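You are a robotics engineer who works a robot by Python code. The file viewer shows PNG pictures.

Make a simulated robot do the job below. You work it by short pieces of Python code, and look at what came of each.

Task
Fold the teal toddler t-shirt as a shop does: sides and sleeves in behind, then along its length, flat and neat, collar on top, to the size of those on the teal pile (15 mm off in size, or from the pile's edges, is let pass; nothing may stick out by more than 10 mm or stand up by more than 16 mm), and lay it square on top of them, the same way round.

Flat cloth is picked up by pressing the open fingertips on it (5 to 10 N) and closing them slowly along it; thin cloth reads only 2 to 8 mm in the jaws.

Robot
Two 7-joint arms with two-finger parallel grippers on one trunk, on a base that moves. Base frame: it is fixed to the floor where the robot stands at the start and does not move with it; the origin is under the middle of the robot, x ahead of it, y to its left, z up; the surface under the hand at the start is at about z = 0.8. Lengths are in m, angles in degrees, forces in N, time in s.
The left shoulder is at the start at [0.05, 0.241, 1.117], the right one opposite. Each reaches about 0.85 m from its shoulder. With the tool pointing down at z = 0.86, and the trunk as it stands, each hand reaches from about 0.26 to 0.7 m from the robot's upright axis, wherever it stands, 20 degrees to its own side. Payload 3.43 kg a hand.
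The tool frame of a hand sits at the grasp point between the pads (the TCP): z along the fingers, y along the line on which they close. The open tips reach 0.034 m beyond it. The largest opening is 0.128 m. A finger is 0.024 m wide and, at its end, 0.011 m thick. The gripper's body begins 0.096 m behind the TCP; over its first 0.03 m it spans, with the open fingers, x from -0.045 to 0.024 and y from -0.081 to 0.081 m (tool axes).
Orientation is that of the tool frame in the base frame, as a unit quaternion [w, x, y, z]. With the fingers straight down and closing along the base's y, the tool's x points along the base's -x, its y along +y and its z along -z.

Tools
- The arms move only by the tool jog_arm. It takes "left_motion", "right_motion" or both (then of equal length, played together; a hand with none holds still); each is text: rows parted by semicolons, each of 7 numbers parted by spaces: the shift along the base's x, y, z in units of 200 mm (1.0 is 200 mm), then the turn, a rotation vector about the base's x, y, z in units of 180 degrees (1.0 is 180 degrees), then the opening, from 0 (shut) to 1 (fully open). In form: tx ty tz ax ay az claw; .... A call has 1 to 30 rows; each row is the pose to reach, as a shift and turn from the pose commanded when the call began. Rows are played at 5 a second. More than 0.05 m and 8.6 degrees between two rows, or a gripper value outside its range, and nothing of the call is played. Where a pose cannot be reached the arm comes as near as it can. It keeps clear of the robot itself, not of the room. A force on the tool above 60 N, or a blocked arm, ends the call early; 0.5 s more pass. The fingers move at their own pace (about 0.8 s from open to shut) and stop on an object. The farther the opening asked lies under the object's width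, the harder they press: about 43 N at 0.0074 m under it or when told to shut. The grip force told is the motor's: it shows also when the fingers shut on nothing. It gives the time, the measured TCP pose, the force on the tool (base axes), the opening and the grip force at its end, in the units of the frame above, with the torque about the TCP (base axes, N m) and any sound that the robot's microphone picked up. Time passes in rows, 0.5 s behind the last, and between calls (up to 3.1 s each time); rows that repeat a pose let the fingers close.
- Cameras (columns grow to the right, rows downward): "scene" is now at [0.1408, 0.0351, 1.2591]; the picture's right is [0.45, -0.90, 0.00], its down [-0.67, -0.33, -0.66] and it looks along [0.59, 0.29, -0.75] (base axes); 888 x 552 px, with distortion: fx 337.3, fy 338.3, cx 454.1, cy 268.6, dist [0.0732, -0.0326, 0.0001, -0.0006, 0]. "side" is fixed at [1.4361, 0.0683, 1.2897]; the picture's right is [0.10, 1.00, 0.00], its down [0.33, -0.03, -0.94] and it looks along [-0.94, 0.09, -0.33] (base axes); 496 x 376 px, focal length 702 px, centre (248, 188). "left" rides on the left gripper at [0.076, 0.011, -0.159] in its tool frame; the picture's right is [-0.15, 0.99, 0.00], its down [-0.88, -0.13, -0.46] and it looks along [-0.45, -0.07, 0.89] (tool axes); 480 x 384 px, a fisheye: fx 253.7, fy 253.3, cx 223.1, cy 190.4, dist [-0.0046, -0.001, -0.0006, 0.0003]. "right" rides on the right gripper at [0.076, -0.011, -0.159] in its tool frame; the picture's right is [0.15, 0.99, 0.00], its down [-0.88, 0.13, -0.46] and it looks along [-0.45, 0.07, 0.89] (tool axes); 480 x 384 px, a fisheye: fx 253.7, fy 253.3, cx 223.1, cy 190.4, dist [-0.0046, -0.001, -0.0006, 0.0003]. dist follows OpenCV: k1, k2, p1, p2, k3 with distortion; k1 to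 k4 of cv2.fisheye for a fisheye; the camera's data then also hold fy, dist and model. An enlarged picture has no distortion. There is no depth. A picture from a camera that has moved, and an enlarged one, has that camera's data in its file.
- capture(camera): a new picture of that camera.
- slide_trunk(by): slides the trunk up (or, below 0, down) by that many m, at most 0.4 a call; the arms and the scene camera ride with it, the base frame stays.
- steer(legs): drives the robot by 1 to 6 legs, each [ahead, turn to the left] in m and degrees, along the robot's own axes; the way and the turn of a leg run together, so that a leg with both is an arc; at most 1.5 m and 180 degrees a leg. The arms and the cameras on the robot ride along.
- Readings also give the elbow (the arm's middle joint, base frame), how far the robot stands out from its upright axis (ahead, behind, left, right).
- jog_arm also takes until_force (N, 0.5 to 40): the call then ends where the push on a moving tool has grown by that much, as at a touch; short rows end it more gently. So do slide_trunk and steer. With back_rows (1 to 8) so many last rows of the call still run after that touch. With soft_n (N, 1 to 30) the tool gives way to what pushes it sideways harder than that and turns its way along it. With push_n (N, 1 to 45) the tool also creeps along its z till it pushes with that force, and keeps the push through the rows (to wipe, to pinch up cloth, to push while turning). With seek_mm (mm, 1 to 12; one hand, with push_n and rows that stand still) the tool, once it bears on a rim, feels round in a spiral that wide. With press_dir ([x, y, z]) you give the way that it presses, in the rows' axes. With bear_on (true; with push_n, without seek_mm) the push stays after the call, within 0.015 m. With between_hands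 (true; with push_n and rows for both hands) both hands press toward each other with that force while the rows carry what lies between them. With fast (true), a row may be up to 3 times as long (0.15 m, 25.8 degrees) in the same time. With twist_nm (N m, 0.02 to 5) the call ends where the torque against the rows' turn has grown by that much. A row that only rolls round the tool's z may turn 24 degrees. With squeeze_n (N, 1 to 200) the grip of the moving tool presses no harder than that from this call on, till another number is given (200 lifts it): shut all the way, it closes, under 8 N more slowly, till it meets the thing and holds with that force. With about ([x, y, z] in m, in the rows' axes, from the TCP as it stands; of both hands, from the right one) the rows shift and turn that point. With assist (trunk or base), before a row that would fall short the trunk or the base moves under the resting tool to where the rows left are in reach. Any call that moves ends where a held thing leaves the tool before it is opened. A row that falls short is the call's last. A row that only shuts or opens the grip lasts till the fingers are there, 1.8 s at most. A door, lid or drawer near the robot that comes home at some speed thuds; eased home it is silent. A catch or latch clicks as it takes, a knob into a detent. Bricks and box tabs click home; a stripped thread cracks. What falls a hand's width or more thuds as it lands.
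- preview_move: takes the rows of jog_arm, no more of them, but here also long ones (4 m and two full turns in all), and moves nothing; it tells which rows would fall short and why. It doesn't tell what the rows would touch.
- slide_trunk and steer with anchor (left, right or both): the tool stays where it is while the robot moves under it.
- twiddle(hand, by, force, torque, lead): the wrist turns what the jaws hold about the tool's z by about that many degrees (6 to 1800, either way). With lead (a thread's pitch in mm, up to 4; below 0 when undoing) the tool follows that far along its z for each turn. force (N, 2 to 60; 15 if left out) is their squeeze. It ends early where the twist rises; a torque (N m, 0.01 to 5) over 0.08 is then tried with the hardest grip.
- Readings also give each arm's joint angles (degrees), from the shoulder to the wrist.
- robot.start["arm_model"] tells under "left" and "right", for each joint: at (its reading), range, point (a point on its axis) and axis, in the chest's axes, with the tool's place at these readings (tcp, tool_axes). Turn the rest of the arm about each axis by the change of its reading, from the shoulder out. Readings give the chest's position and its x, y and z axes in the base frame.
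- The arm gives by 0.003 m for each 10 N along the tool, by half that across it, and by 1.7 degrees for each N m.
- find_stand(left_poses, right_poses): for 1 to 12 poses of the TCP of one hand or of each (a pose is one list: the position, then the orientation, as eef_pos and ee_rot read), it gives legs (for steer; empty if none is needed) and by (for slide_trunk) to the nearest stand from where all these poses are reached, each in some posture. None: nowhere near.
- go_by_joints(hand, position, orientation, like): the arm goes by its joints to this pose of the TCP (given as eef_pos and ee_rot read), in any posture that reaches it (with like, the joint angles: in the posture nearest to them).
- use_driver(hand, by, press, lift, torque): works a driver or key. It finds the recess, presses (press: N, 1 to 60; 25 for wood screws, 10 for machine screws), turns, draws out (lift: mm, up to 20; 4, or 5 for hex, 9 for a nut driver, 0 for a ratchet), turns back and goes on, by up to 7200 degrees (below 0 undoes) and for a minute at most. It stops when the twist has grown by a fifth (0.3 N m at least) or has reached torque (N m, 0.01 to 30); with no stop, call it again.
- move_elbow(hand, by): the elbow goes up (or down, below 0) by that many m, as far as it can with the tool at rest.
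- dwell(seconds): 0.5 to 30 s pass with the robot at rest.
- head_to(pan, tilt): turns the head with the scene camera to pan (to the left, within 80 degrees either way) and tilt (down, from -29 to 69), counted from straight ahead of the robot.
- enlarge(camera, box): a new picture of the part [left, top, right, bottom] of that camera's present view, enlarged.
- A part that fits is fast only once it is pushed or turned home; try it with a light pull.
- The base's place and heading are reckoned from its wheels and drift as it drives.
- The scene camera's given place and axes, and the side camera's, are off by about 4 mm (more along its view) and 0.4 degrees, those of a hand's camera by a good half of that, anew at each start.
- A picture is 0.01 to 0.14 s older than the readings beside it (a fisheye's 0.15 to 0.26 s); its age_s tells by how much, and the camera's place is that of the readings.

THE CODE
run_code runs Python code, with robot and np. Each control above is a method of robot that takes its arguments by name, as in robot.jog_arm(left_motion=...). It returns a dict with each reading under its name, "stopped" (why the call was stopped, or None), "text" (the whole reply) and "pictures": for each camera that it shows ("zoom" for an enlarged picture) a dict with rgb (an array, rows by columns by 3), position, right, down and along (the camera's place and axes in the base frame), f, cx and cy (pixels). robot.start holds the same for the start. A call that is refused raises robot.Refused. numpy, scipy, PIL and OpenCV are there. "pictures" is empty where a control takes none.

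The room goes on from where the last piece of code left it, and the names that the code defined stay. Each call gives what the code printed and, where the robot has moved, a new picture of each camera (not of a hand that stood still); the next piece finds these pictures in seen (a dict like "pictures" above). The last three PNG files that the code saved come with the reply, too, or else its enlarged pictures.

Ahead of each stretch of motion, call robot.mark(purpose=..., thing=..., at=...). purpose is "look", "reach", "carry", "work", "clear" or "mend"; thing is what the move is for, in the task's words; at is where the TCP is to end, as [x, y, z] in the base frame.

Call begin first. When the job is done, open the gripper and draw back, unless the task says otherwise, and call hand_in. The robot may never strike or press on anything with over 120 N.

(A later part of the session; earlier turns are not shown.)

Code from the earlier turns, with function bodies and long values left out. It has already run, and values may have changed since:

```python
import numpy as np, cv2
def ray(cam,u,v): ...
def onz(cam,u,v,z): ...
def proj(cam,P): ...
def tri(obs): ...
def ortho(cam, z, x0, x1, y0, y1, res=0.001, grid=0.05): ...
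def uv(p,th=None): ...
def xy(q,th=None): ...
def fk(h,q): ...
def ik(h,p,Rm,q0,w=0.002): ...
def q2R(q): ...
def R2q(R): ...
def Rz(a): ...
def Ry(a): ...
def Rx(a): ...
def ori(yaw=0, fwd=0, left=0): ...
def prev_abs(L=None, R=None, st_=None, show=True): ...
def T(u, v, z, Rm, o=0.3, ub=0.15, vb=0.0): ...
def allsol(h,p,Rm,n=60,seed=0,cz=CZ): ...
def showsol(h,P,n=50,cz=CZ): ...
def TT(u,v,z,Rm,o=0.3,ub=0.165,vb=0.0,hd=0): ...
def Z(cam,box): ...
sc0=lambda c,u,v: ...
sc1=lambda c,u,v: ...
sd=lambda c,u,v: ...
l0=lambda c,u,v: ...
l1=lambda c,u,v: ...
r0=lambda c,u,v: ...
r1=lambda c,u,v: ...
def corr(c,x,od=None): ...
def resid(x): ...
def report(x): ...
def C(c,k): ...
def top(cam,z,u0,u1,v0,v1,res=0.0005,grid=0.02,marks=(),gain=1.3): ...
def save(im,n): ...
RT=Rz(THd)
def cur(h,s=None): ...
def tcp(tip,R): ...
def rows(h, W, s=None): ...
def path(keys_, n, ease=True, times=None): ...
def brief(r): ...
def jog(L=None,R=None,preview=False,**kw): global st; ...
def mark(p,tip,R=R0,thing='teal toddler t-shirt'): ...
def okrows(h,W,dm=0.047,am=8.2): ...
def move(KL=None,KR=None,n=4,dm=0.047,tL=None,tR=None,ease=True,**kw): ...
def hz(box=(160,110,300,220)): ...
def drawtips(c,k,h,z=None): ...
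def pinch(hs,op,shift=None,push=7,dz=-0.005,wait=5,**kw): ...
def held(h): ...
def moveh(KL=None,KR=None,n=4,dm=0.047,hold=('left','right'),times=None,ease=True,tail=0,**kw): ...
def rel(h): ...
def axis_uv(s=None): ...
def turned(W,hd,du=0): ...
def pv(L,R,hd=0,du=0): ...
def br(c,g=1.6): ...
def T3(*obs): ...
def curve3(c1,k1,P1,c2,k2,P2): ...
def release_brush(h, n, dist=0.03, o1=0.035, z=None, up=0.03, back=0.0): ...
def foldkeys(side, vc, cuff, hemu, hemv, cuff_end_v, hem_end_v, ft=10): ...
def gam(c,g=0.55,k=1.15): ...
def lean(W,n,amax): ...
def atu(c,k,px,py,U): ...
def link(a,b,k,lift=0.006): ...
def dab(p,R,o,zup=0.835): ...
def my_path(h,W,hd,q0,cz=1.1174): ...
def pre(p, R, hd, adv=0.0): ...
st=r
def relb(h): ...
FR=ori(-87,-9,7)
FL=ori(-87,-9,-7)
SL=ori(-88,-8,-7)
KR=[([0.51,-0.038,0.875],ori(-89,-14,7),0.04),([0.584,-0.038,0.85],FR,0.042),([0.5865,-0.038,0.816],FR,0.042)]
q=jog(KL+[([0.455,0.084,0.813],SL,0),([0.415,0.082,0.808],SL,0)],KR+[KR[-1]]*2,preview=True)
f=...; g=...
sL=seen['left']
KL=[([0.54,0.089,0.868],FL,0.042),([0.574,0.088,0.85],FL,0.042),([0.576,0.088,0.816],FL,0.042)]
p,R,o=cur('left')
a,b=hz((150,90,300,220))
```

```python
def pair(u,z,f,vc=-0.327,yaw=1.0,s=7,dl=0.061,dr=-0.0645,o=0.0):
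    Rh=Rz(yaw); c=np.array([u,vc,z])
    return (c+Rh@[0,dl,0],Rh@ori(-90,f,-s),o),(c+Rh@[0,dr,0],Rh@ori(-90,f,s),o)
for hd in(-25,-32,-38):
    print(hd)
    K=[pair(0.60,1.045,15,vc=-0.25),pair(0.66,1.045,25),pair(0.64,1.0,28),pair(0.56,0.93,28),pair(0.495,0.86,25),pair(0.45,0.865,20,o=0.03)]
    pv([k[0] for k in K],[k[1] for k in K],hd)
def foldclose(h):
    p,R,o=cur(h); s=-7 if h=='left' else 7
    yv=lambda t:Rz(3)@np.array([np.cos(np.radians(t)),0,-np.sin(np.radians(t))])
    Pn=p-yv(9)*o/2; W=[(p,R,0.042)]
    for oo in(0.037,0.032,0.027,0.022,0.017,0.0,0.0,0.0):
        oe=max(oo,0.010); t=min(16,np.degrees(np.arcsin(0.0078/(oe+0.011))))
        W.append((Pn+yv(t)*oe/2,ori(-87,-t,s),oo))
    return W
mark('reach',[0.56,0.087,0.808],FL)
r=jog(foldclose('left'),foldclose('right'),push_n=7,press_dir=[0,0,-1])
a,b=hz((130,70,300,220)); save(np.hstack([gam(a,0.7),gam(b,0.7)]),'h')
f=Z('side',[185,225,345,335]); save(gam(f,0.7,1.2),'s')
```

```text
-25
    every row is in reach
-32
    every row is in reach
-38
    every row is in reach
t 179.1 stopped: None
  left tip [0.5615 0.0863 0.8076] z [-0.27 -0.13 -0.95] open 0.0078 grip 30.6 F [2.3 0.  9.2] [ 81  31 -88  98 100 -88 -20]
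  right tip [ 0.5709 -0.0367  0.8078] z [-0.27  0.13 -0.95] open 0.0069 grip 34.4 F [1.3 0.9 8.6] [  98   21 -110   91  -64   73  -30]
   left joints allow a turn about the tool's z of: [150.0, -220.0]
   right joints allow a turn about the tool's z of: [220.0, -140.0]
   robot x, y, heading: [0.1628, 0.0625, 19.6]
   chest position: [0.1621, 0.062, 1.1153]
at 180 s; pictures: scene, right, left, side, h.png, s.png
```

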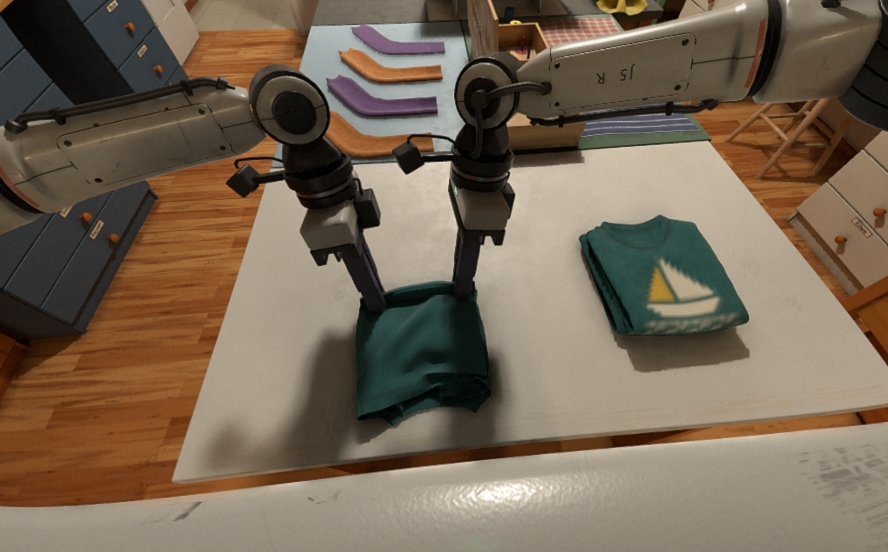

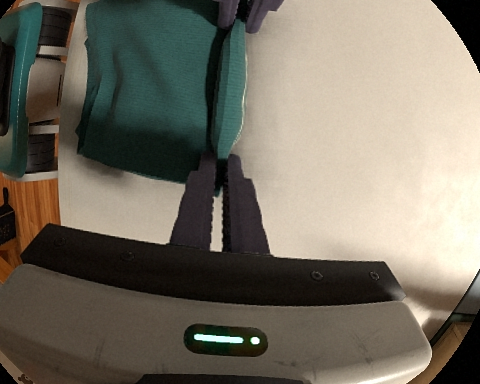

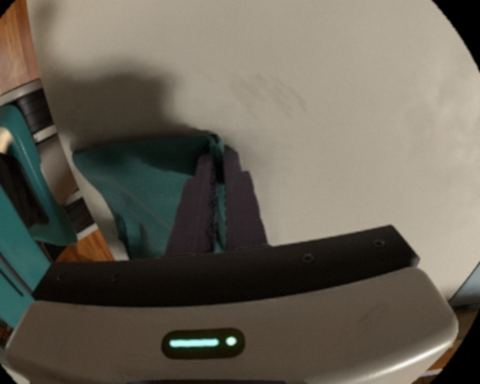

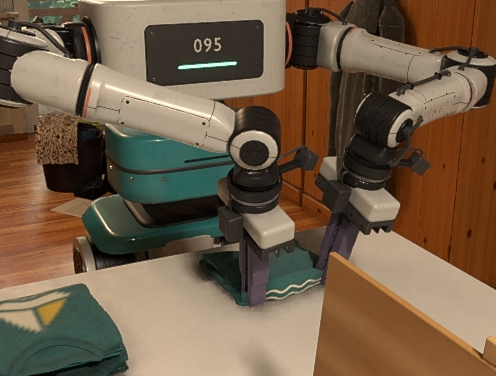

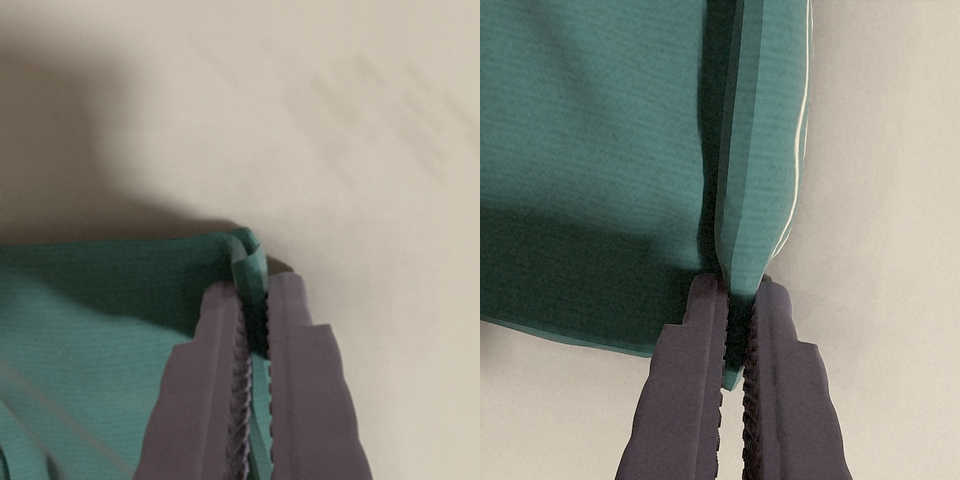

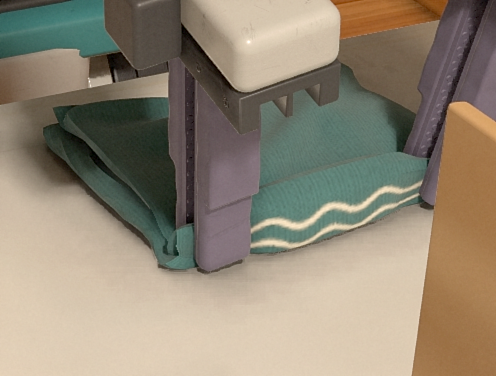

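```python
f=Z('side',[235,260,335,320]); save(gam(f,0.7,1.2),'s')
b=Z('right',[190,20,290,170]); save(gam(b,0.7,1.2),'h')
g=Z('scene',[345,265,505,435]); save(gam(g,0.6,1.3),'g')
print('tips',[uv(onz(C(seen['scene'],'scene'),*q,0.802)) for q in[(395,427),(476,414)]])
```

```text
tips [array([0.3935, 0.0615, 0.802 ]), array([ 0.3982, -0.0374,  0.802 ])]
at 180 s; pictures: s.png, h.png, g.png
```

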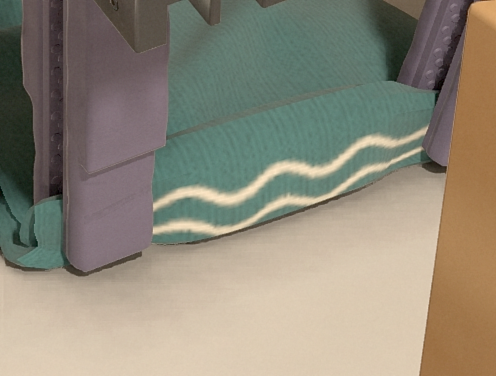

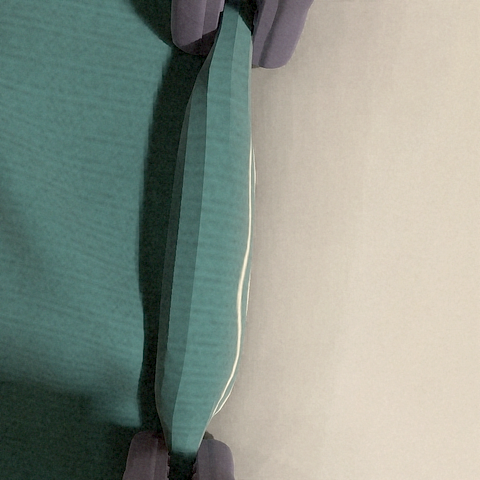

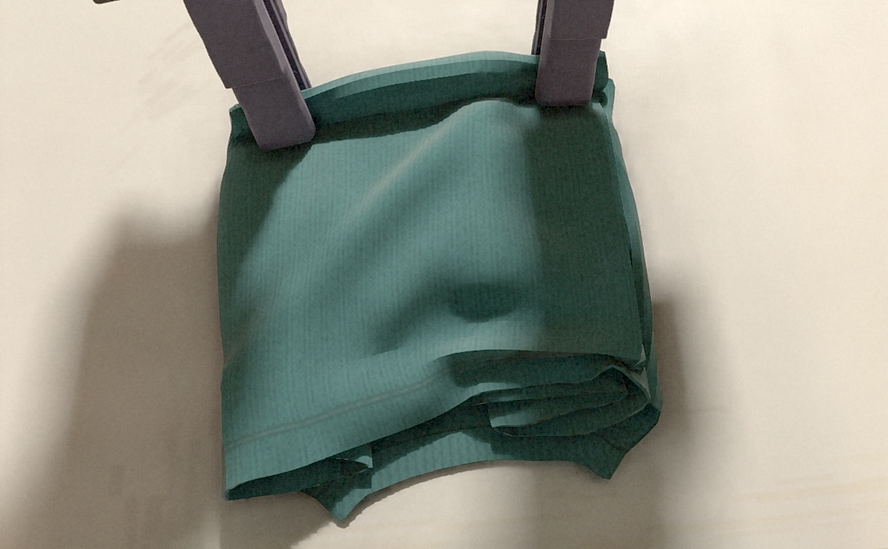

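```python
print('wave'); curve3(f,'side',[(165,199),(228,197),(258,180),(288,167),(320,170),(350,153),(380,140)],b,'right',[(216,408),(236,360),(241,290),(247,250),(251,190),(250,150)])
print('crest'); curve3(g,'scene',[(350,82),(410,68),(480,58)],b,'right',[(173,440),(175,380),(184,280),(196,180),(207,100),(222,40)])
print('crest side'); curve3(f,'side',[(200,125),(290,101),(370,83)],b,'right',[(173,440),(175,380),(184,280),(196,180),(207,100),(222,40)])
for q in[(200,241),(290,215),(380,178)]: print('bottom',uv(onz(C(f,'side'),*q,0.804)))
```

```text
wave
   (165, 199) [216. 408.] [ 0.579  -0.0138  0.8172] [0.0021, 0.0021]
   (228, 197) [236. 360.] [0.5829 0.0024 0.8166] [0.0, 0.0]
   (258, 180) [239. 323.] [0.582  0.0125 0.8194] [0.0001, 0.0001]
   (288, 167) [242. 281.] [0.5808 0.0231 0.8206] [0.0, 0.0]
   (320, 170) [248. 236.] [0.579  0.0348 0.8162] [0.0001, 0.0001]
   (350, 153) [251. 188.] [0.5777 0.0457 0.8188] [0.0, 0.0]
   (380, 140) [250. 150.] [0.5763 0.0551 0.8202] [0.0013, 0.0013]
crest
   (350, 82) [204. 121.] [0.5657 0.0561 0.8321] [0.0001, 0.0001]
   (410, 68) [189. 239.] [0.5681 0.0296 0.8357] [0.0001, 0.0001]
   (480, 58) [176. 364.] [ 0.5706 -0.0009  0.8352] [0.0001, 0.0001]
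crest side
   (200, 125) [176. 364.] [ 0.5706 -0.0007  0.8348] [0.0001, 0.0001]
   (290, 101) [190. 234.] [0.5677 0.0307 0.8344] [0.0, 0.0]
   (370, 83) [206. 106.] [0.5661 0.0587 0.8337] [0.0001, 0.0001]
bottom [ 0.5821 -0.0062  0.804 ]
bottom [0.5795 0.0249 0.804 ]
bottom [0.5708 0.0604 0.804 ]
at 180 s; pictures: none, as the robot has not moved
```

```python
mark('mend',[0.636,0.087,0.811],ori(-90,-16,-7))
KL=[([0.575,0.087,0.812],ori(-87.5,-16,-7),0),([0.636,0.087,0.811],ori(-90,-16,-7),0)]
KR=[([0.583,-0.036,0.812],ori(-87.5,-16,7),0),([0.637,-0.036,0.811],ori(-90,-16,7),0)]
r=moveh(KL,KR,n=8,times=[0,1,4])
def rel2(h):
    p,R,o=cur(h)
    return [(p+[0.003,0,0.002],R,0.018),(p+[0.009,0,0.005],R,0.03),(p+[0.016,0,0.009],R,0.04),(p+[0.022,0,0.022],R,0.04),(p+[0.02,0,0.045],R,0.04),(p+[0.0,0,0.062],R,0.038),(p+[-0.03,0,0.07],R,0.036),(p+[-0.06,0,0.07],R,0.036),(p+[-0.075,0,0.07],R,0.036)]
r=jog(rel2('left'),rel2('right'))
g=Z('scene',[345,230,515,400]); f=Z('side',[195,240,345,355]); sR=robot.capture(camera='right')['pictures']['right']; sL=robot.capture(camera='left')['pictures']['left']
save(gam(g,0.6,1.3),'g'); save(gam(f,0.7,1.2),'s')
save(np.hstack([top(C(g,'scene'),0.815,0.44,0.70,-0.09,0.14,res=0.0005,grid=0.01,gain=1.7),top(C(sR,'right'),0.815,0.44,0.70,-0.09,0.14,res=0.0005,grid=0.01,gain=1.7)]),'t')
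```

```text
rows 8
t 182.1 stopped: None
  left tip [0.6343 0.0871 0.8095] z [-0.28 -0.11 -0.95] open 0.0075 grip 29.8 F [-1.2  0.6  4.4] [ 83  23 -88  76 101 -92 -36]
  right tip [ 0.6364 -0.0373  0.8094] z [-0.28  0.12 -0.95] open 0.0069 grip 34.8 F [-2.2 -0.   3.8] [  95   14 -109   71  -62   80  -38]
   left joints allow a turn about the tool's z of: [130.0, -210.0]
   right joints allow a turn about the tool's z of: [230.0, -130.0]
   robot x, y, heading: [0.1628, 0.0625, 19.6]
   chest position: [0.1622, 0.062, 1.1169]
t 184.3 stopped: None
  left tip [0.5603 0.0879 0.8777] z [-0.27 -0.11 -0.96] open 0.0357 grip 0.0 F [ 0.8  1.3 -0.2] [ 87  31 -83  98 106 -95 -20]
  right tip [ 0.5624 -0.0384  0.8779] z [-0.27  0.12 -0.96] open 0.0369 grip 0.1 F [0.5 0.6 1.2] [ 105   22 -106   94  -59   79  -24]
   left joints allow a turn about the tool's z of: [150.0, -220.0]
   right joints allow a turn about the tool's z of: [220.0, -150.0]
   robot x, y, heading: [0.1628, 0.0625, 19.6]
   chest position: [0.1627, 0.0623, 1.1184]
at 184 s; pictures: scene, right, left, side, g.png, s.png, t.png
```

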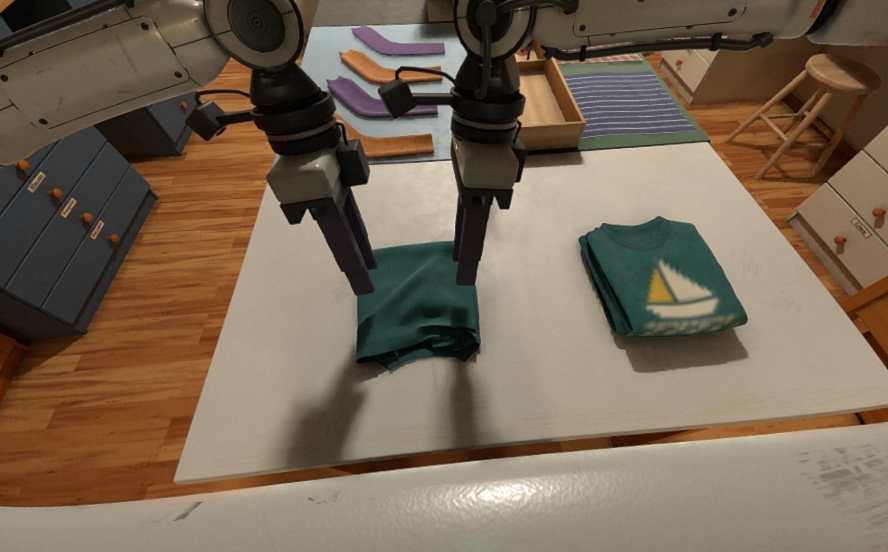

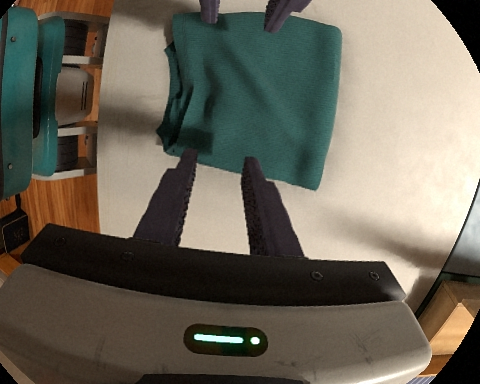

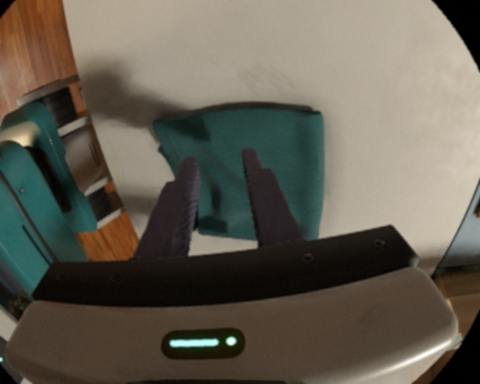

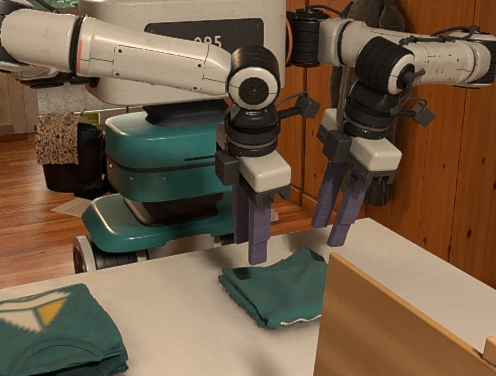

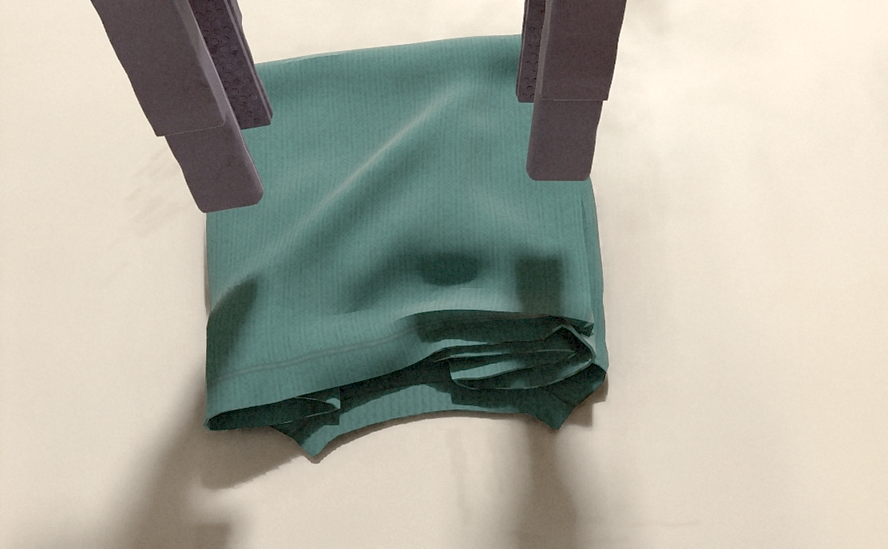

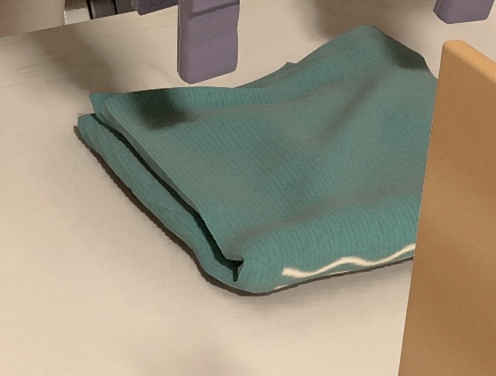

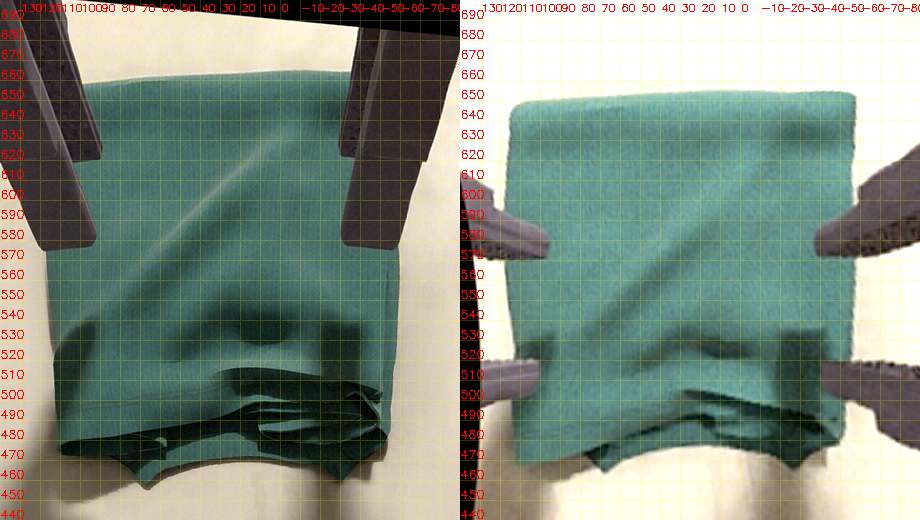

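```python
b=Z('right',[140,5,230,170]); a=Z('left',[140,95,230,200]); g2=Z('scene',[350,315,490,380])
save(np.hstack([gam(a,0.6,1.3),gam(b,0.6,1.3)]),'h'); save(gam(g2,0.55,1.4),'g')
print('hem L',T3((g,'scene',205,429),(sL,'left',153,122),(sR,'right',174,16)))
print('hem R',T3((g,'scene',593,326),(f,'side',104,97)),T3((g,'scene',590,355),(f,'side',91,96)))
print('tips',T3((g,'scene',316,458),(sR,'right',164,49)),T3((g,'scene',559,430),(sR,'right',155,132)))
print('shR',T3((g,'scene',607,372),(f,'side',79,120)))
print('apex',[uv(onz(C(sR,'right'),*q,0.818)) for q in[(341,34),(336,100),(319,186)]],uv(onz(C(sL,'left'),324,116,0.818)))
```

```text
hem L (array([0.4707, 0.1103, 0.8185]), [0.0014, 0.0028, 0.0021])
hem R (array([ 0.499 , -0.0482,  0.8253]), [0.0016, 0.0016]) (array([ 0.4875, -0.0476,  0.8208]), [0.0004, 0.0004])
tips (array([0.4599, 0.0688, 0.8075]), [0.0012, 0.0012]) (array([ 0.4614, -0.0308,  0.8085]), [0.0009, 0.0009])
shR (array([ 0.4847, -0.054 ,  0.8084]), [0.0008, 0.0008])
apex [array([0.6485, 0.1071, 0.818 ]), array([0.6527, 0.0378, 0.818 ]), array([ 0.6546, -0.0517,  0.818 ])] [0.6468 0.1112 0.818 ]
at 184 s; pictures: h.png, g.png
```

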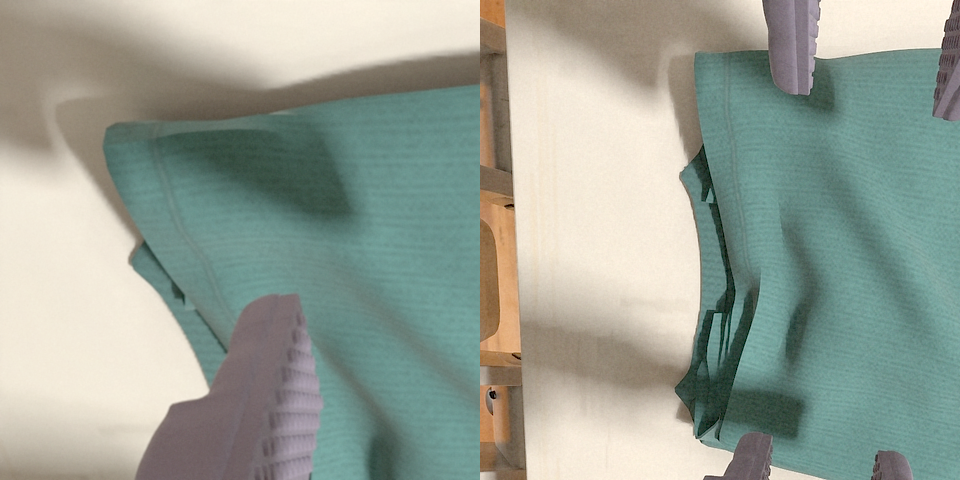

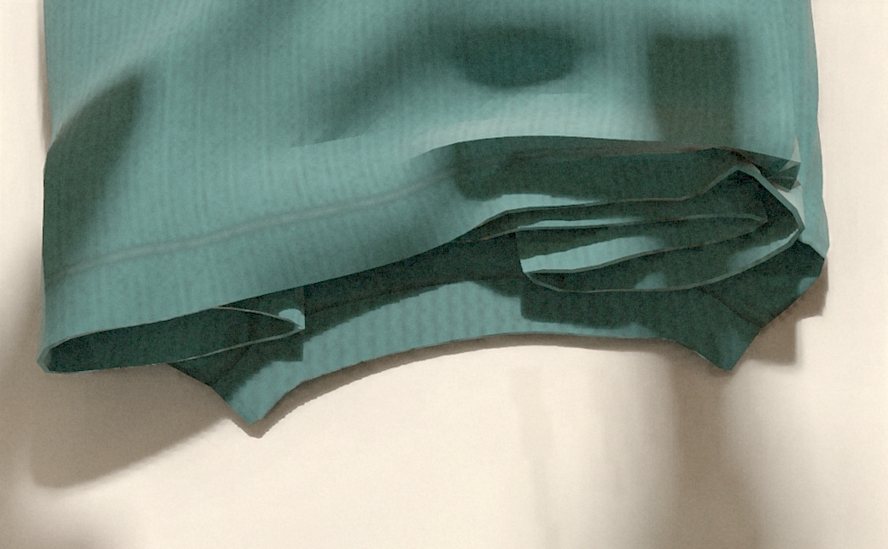

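```python
HP=ori(-85,-6,0)
KL=[([0.515,0.045,0.865],ori(-86,-9,-2),0.038),([0.498,0.034,0.845],HP,0.038),([0.497,0.034,0.826],HP,0.038)]
KR=[([0.575,-0.10,0.88],ori(-90,-12,7),0.042),([0.585,-0.125,0.88],ori(-90,-9,7),0.042),([0.585,-0.125,0.88],ori(-90,-9,7),0.042)]
jog(KL+[([0.555,0.03,0.935],HP,0),([0.463,0.026,0.815],ori(-89,-12),0),([0.43,0.026,0.82],ori(-89,-12),0.03)],KR+[KR[-1]]*3,preview=True)
mark('mend',[0.513,0.035,0.806],HP)
r=moveh(KL,KR,n=9,hold=(),times=[0,1.5,2.3,3])
a=Z('left',[160,100,290,220]); save(np.hstack([gam({'rgb':drawtips(a,'left','left',0.812)},0.6,1.3)]),'h')
```

```text
preview: every row is in reach
rows 9
t 186.5 stopped: None
  left tip [0.4968 0.0333 0.8253] z [-0.11 -0.   -0.99] open 0.0387 grip 0.1 F [-0.6  0.5  0.7] [ 87  21 -91 113  93 -88   7]
  right tip [ 0.5848 -0.1252  0.8796] z [-0.16  0.12 -0.98] open 0.0411 grip 0.1 F [-0.7 -0.2 -1. ] [ 109   37 -109  103  -65   78  -30]
   left joints allow a turn about the tool's z of: [180.0, -160.0]
   right joints allow a turn about the tool's z of: [220.0, -140.0]
   robot x, y, heading: [0.1628, 0.0625, 19.6]
   chest position: [0.1628, 0.0623, 1.1174]
at 186 s; pictures: scene, right, left, side, h.png
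```

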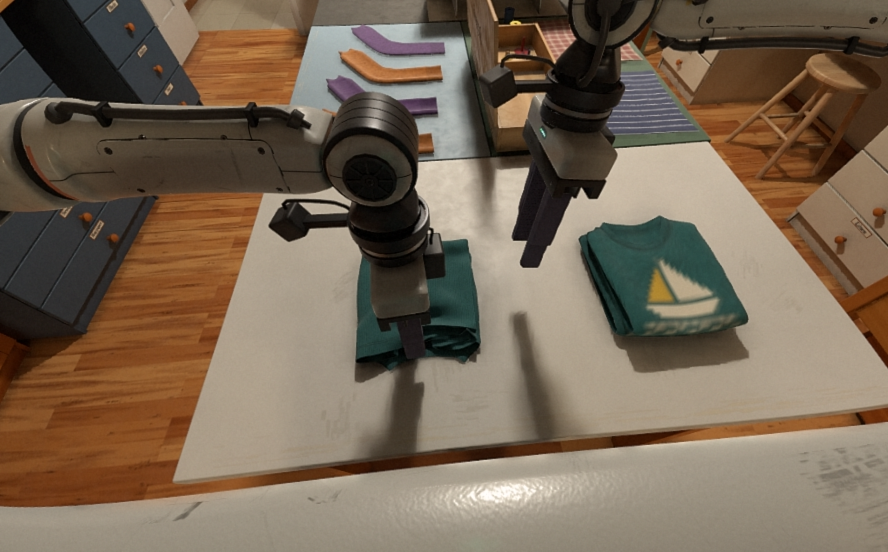

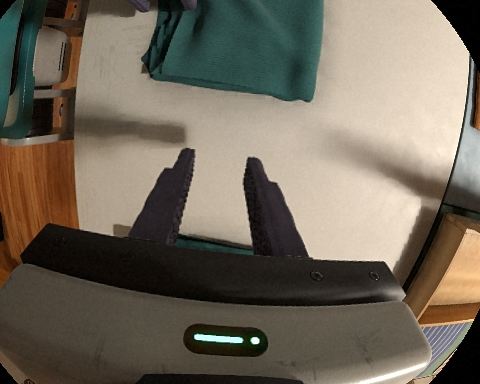

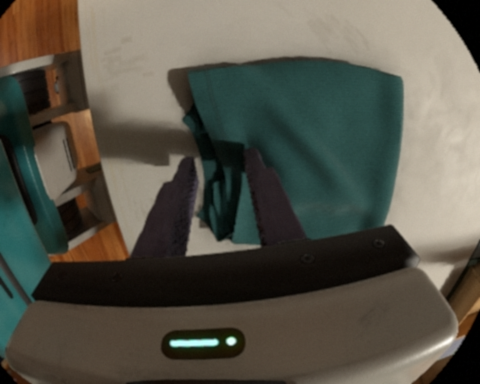

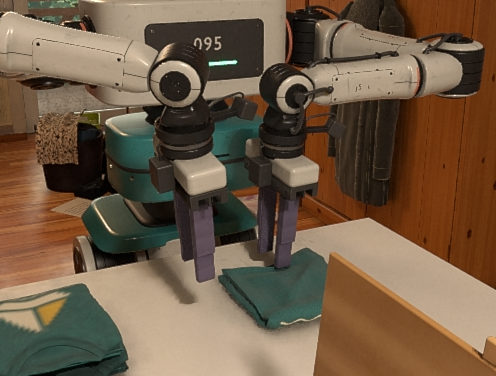

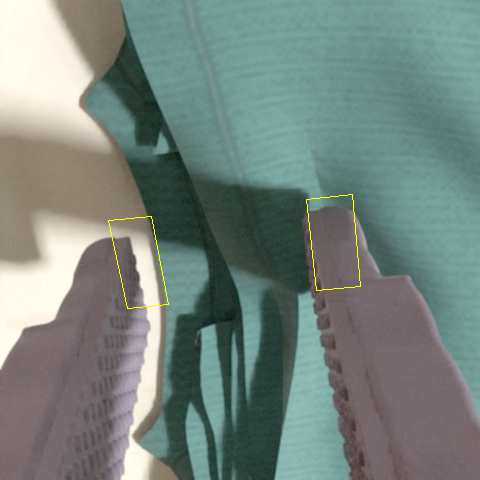

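```python
r=moveh([([0.501,0.034,0.812],HP,0.038)],None,n=3,hold=(),ease=False)
r=pinch(['left'],0.038,shift={'left':[0.015,0.0013,-0.001]},push=6,dz=-0.003,wait=3,press_dir=[0,0,-1])
p,R,o=cur('left')
mark('mend',[0.555,0.031,0.93],HP)
r=moveh([(p+[0.006,0,0.025],R,0),([0.54,0.032,0.885],ori(-86,-8),0)],None,n=7)
b=Z('right',[120,0,340,130]); f=Z('side',[195,200,345,355]); g=Z('scene',[345,290,505,400])
save(gam(b,0.6,1.3),'h'); save(gam(f,0.7,1.2),'s'); save(gam(g,0.6,1.3),'g')
```

```text
rows 3
t 187.3 stopped: None
  left tip [0.5009 0.0346 0.8119] z [-0.1   0.   -0.99] open 0.0387 grip 0.0 F [-0.1 -0.3  0.9] [ 86  21 -93 113  91 -88   7]
  right tip [ 0.5847 -0.125   0.8795] z [-0.16  0.12 -0.98] open 0.0411 grip 0.0 F [-0.7 -0.1 -1. ] [ 109   37 -109  103  -65   78  -30]
   left joints allow a turn about the tool's z of: [180.0, -160.0]
   robot x, y, heading: [0.1628, 0.0625, 19.6]
   chest position: [0.1629, 0.0623, 1.1174]
t 189.5 stopped: None
  left tip [0.5159 0.0355 0.8058] z [-0.1   0.   -0.99] open 0.0030 grip 7.6 F [-2.4  0.9  4.8] [ 85  21 -93 110  90 -87   4]
  right tip [ 0.5845 -0.125   0.8797] z [-0.16  0.12 -0.98] open 0.0411 grip 0.0 F [-0.7 -0.2 -1. ] [ 109   37 -109  103  -65   78  -30]
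   left joints allow a turn about the tool's z of: [170.0, -170.0]
   robot x, y, heading: [0.1628, 0.0625, 19.6]
   chest position: [0.1625, 0.0621, 1.1174]
rows 7
t 191.5 stopped: None
  left tip [0.5402 0.032  0.8842] z [-0.14 -0.   -0.99] open 0.0030 grip 8.0 F [-0.4  0.5 -0.2] [ 92  19 -86 102 100 -96  -2]
  right tip [ 0.5847 -0.1251  0.8796] z [-0.16  0.12 -0.98] open 0.0411 grip 0.2 F [-0.8 -0.2 -1. ] [ 109   37 -109  103  -65   78  -30]
   left joints allow a turn about the tool's z of: [170.0, -210.0]
   robot x, y, heading: [0.1628, 0.0625, 19.6]
   chest position: [0.1628, 0.0623, 1.1174]
at 192 s; pictures: scene, left, side, h.png, s.png, g.png
```

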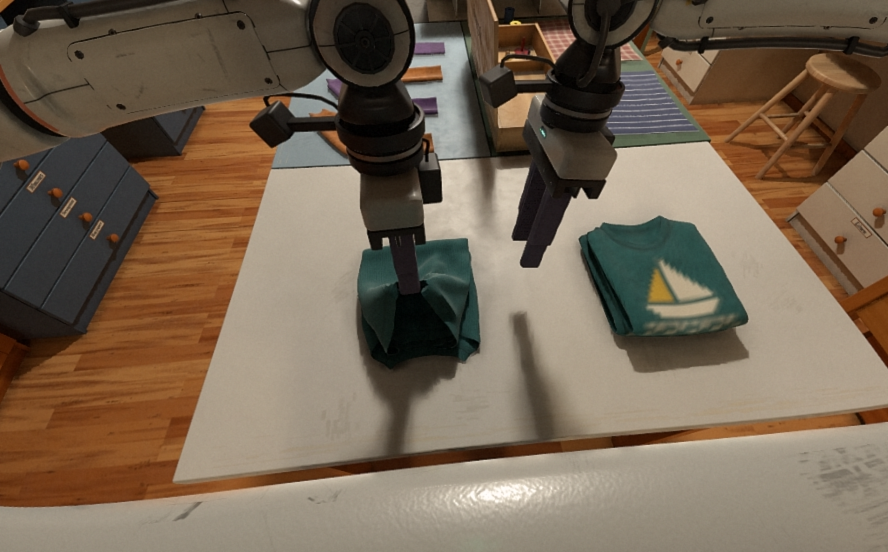

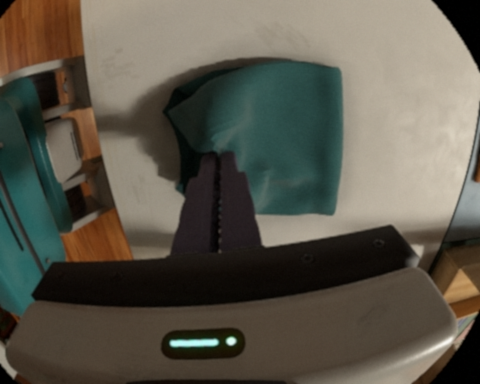

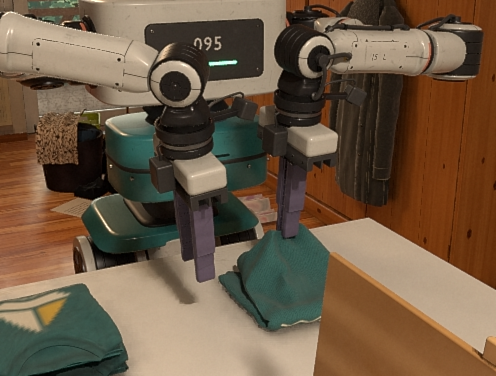

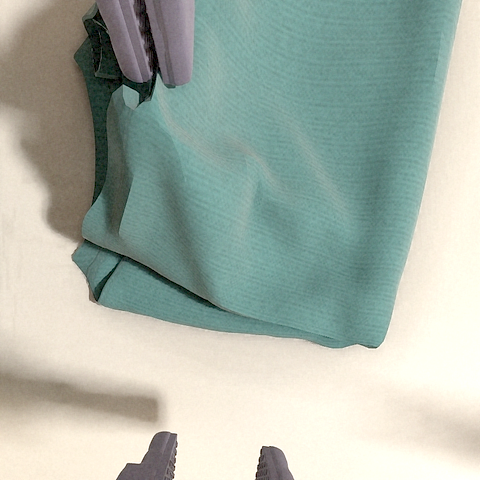

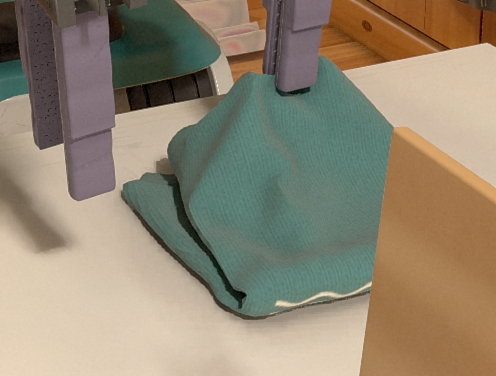

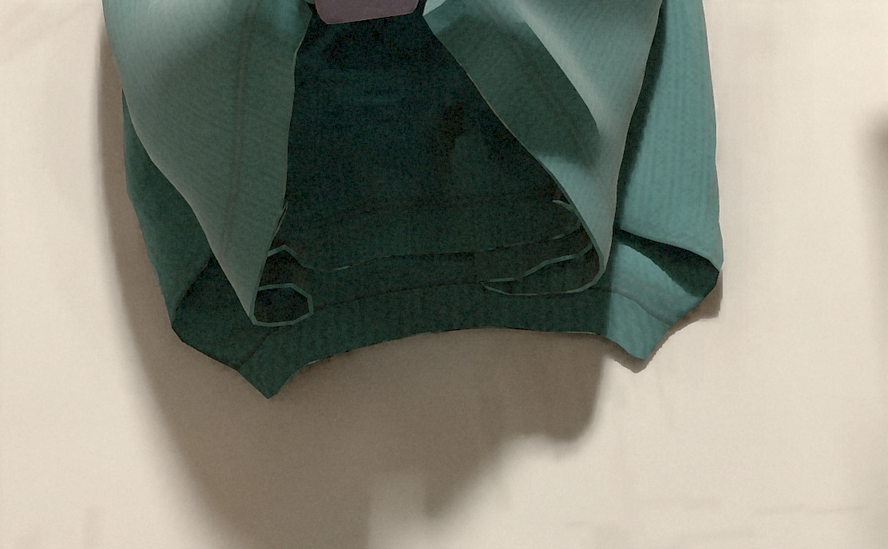

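```python
print(cur('left'), cur('right'))
```

```text
(array([0.5402, 0.032 , 0.8842]), array([[-0.0718,  0.9876, -0.1396],
       [ 0.9974,  0.0724, -0.0006],
       [ 0.0095, -0.1393, -0.9902]]), 0.003) (array([ 0.5847, -0.1251,  0.8796]), array([[ 0.0209,  0.9871, -0.1589],
       [ 0.9931, -0.0021,  0.1175],
       [ 0.1157, -0.1603, -0.9803]]), 0.0411)
at 192 s; pictures: none, as the robot has not moved
```

```python
sc=robot.capture(camera='scene')['pictures']['scene']; sd=robot.capture(camera='side')['pictures']['side']
lf=robot.capture(camera='left')['pictures']['left']; rt=robot.capture(camera='right')['pictures']['right']
print(proj(C(sc,'scene'),np.array([[0.55,0.03,0.82]])@RT.T), proj(C(sd,'side'),np.array([[0.55,0.03,0.82]])@RT.T))
save(gam(sc,0.8,1.1) if False else sc['rgb'],'a'); 
save(np.hstack([lf['rgb'],rt['rgb']]),'b'); save(sd['rgb'],'c')
```

```text
[[416.3747 303.0785]] [[287.0691 276.5759]]
at 192 s; pictures: a.png, b.png, c.png
```

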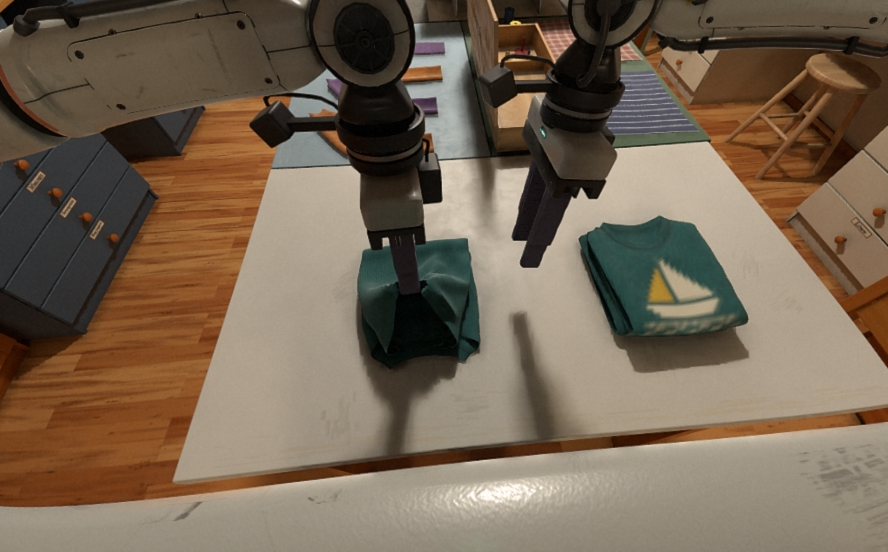

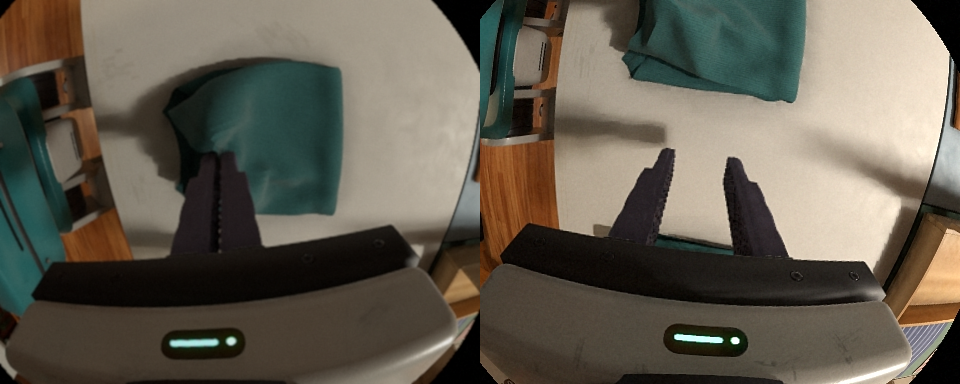

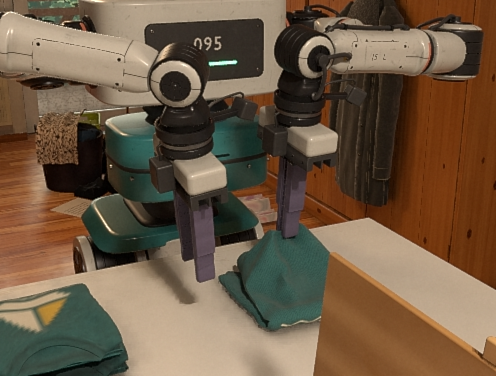

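```python
a=Z('scene',[335,225,505,385]); b=Z('side',[200,205,350,345]); c=Z('left',[140,40,360,240])
save(gam(a,0.55,1.2),'a'); save(gam(b,0.7,1.1),'b'); save(gam(c,0.7,1.1),'c')
```

```text
at 192 s; pictures: a.png, b.png, c.png
```

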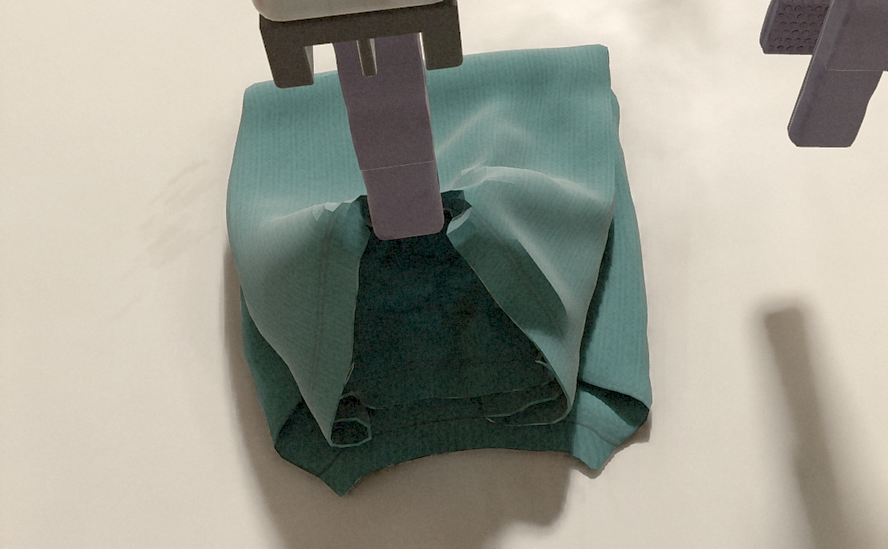

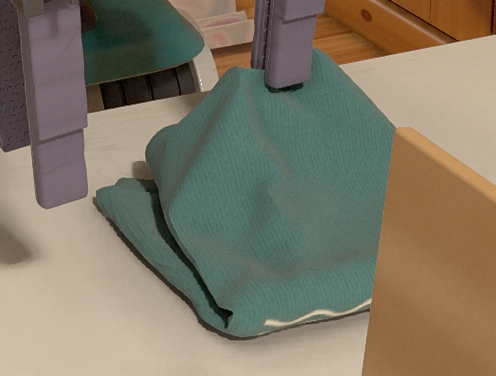

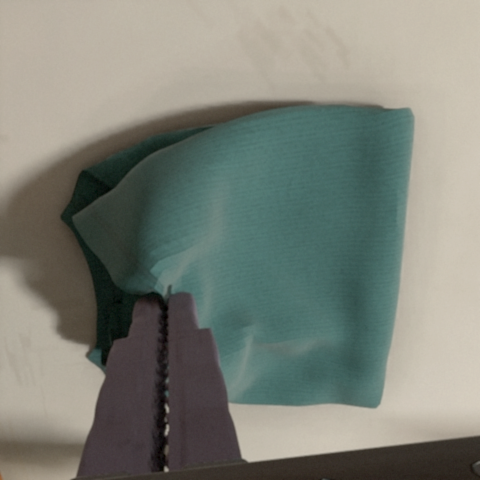

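```python
a=Z('scene',[375,285,475,375]); 
save(gam(a,0.42,1.45),'a')
print(a['rgb'].shape)
b=Z('right',[120,0,350,130]); save(gam(b,0.55,1.2),'b')
```

```text
(549, 888, 3)
at 192 s; pictures: a.png, b.png
```

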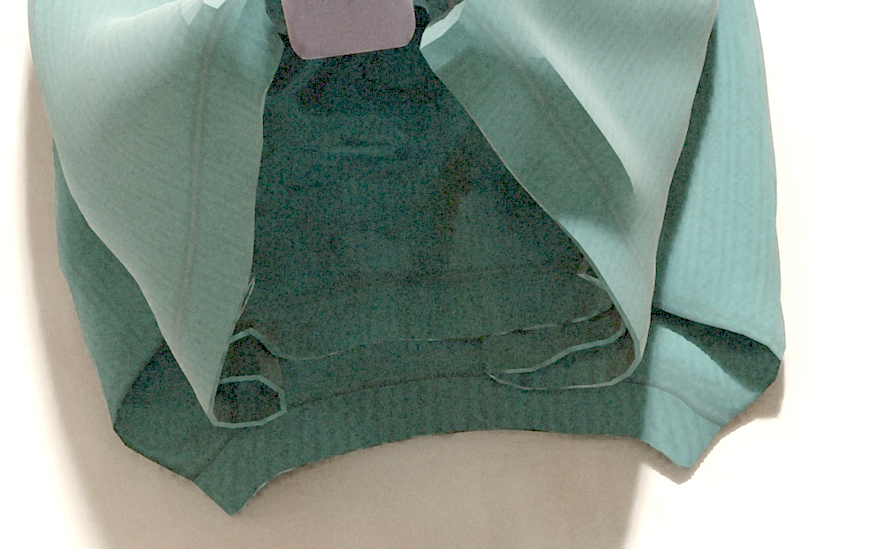

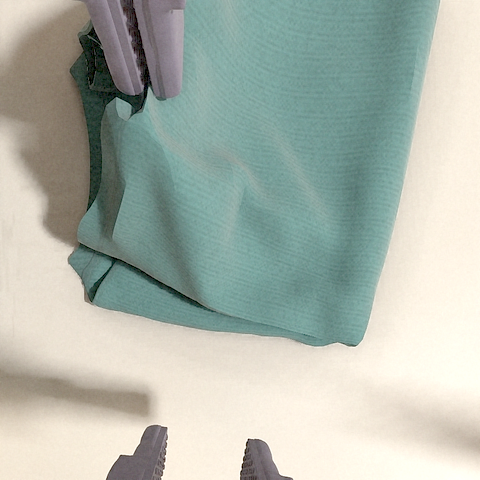

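```python
a=Z('scene',[335,225,505,385]); b=Z('right',[100,0,360,150]); c=Z('left',[140,40,360,240])
t1=top(C(a,'scene'),0.812,0.43,0.69,-0.10,0.14,0.0005,0.02,gain=1.9)
t2=top(C(b,'right'),0.812,0.43,0.69,-0.10,0.14,0.0005,0.02,gain=1.9)
t3=top(C(c,'left'),0.812,0.43,0.69,-0.10,0.14,0.0005,0.02,gain=1.9)
save(np.hstack([t1,t2,t3]),'a')
print(st['text'])
```

```text
time: 191.5
left_eef_pos: [0.5015, 0.2156, 0.9179]
left_ee_rot: [-0.042, 0.543, 0.837, -0.056]
left_contact_force: [-0.5, 0.3, -0.2]
left_torque: [-0.18, 0.15, -0.07]
left_opening: 0.003
left_grasp_force: 8.0
left_joint angles: [91.5, 19.2, -85.5, 102.4, 100.4, -95.5, -1.7]
left_elbow: [0.382, 0.486, 1.127]
right_eef_pos: [0.5988, 0.0795, 0.9129]
right_ee_rot: [-0.094, 0.576, 0.811, -0.032]
right_contact_force: [-0.7, -0.5, -1.0]
right_torque: [-0.04, -0.21, 0.14]
right_opening: 0.0411
right_grasp_force: 0.2
right_joint angles: [108.8, 36.8, -109.2, 102.7, -65.3, 77.9, -29.7]
right_elbow: [0.583, -0.224, 1.195]
left joints allow a turn about the tool's z of: [170.0, -210.0]
trunk travel left (down, up): [-0.289, 0.112]
robot x, y, heading: [0.1628, 0.0625, 19.6]
stands out: [0.5, 0.28, 0.38, 0.48]
chest position: [0.1628, 0.0623, 1.1174]
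chest axes: [[0.9408, 0.3388, 0.0], [-0.3388, 0.9408, 0.0], [0.0, 0.0, 1.0]]
head pan, tilt: [-5.9, 56.1]
at 192 s; pictures: a.png
```

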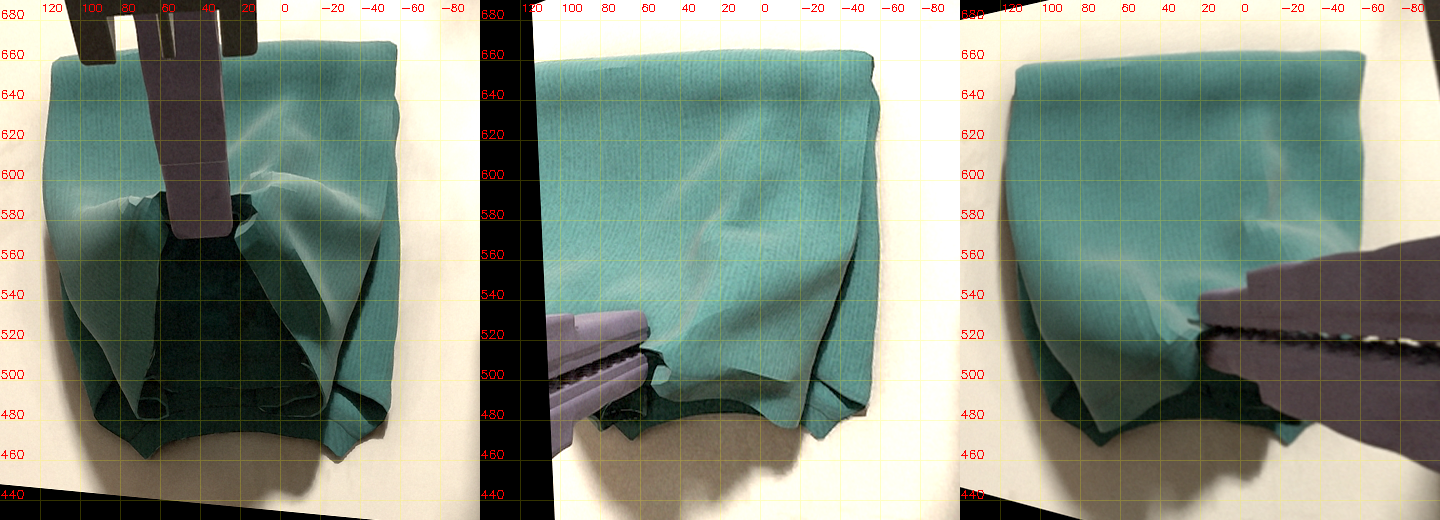

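```python
RA=ori(-90,0,29); 
def tipfrom(c,R,side=-1): return np.array(c)-side*0.012*R[:,0]
pa=tipfrom([0.505,-0.050,0.8125],RA); print(pa,RA)
KR=[(pa+[0.012,-0.022,0.028],ori(-90,-2,25),0.018),(pa,RA,0.016)]
W=path([cur('right')]+KR,7,True)
print(okrows('right',W)); r=jog(None,W,preview=True)
pl,Rl,_=cur('left')
WL=[(pl,Rl,0)]*7+path([(pl,Rl,0),(np.array([0.492,0.028,0.886]),ori(-88,-8,0),0)],4)+path([(np.array([0.492,0.028,0.886]),ori(-88,-8,0),0),(np.array([0.478,0.027,0.85]),ori(-89,-10,0),0)],2)
WR=W+[W[-1]]*6
r=jog(WL,WR,preview=True)
```

```text
[ 0.505  -0.0395  0.8183] [[-0.      1.      0.    ]
 [ 0.8746  0.      0.4848]
 [ 0.4848  0.     -0.8746]]
True
preview: every row is in reach
preview: every row is in reach
at 192 s; pictures: scene, side
```

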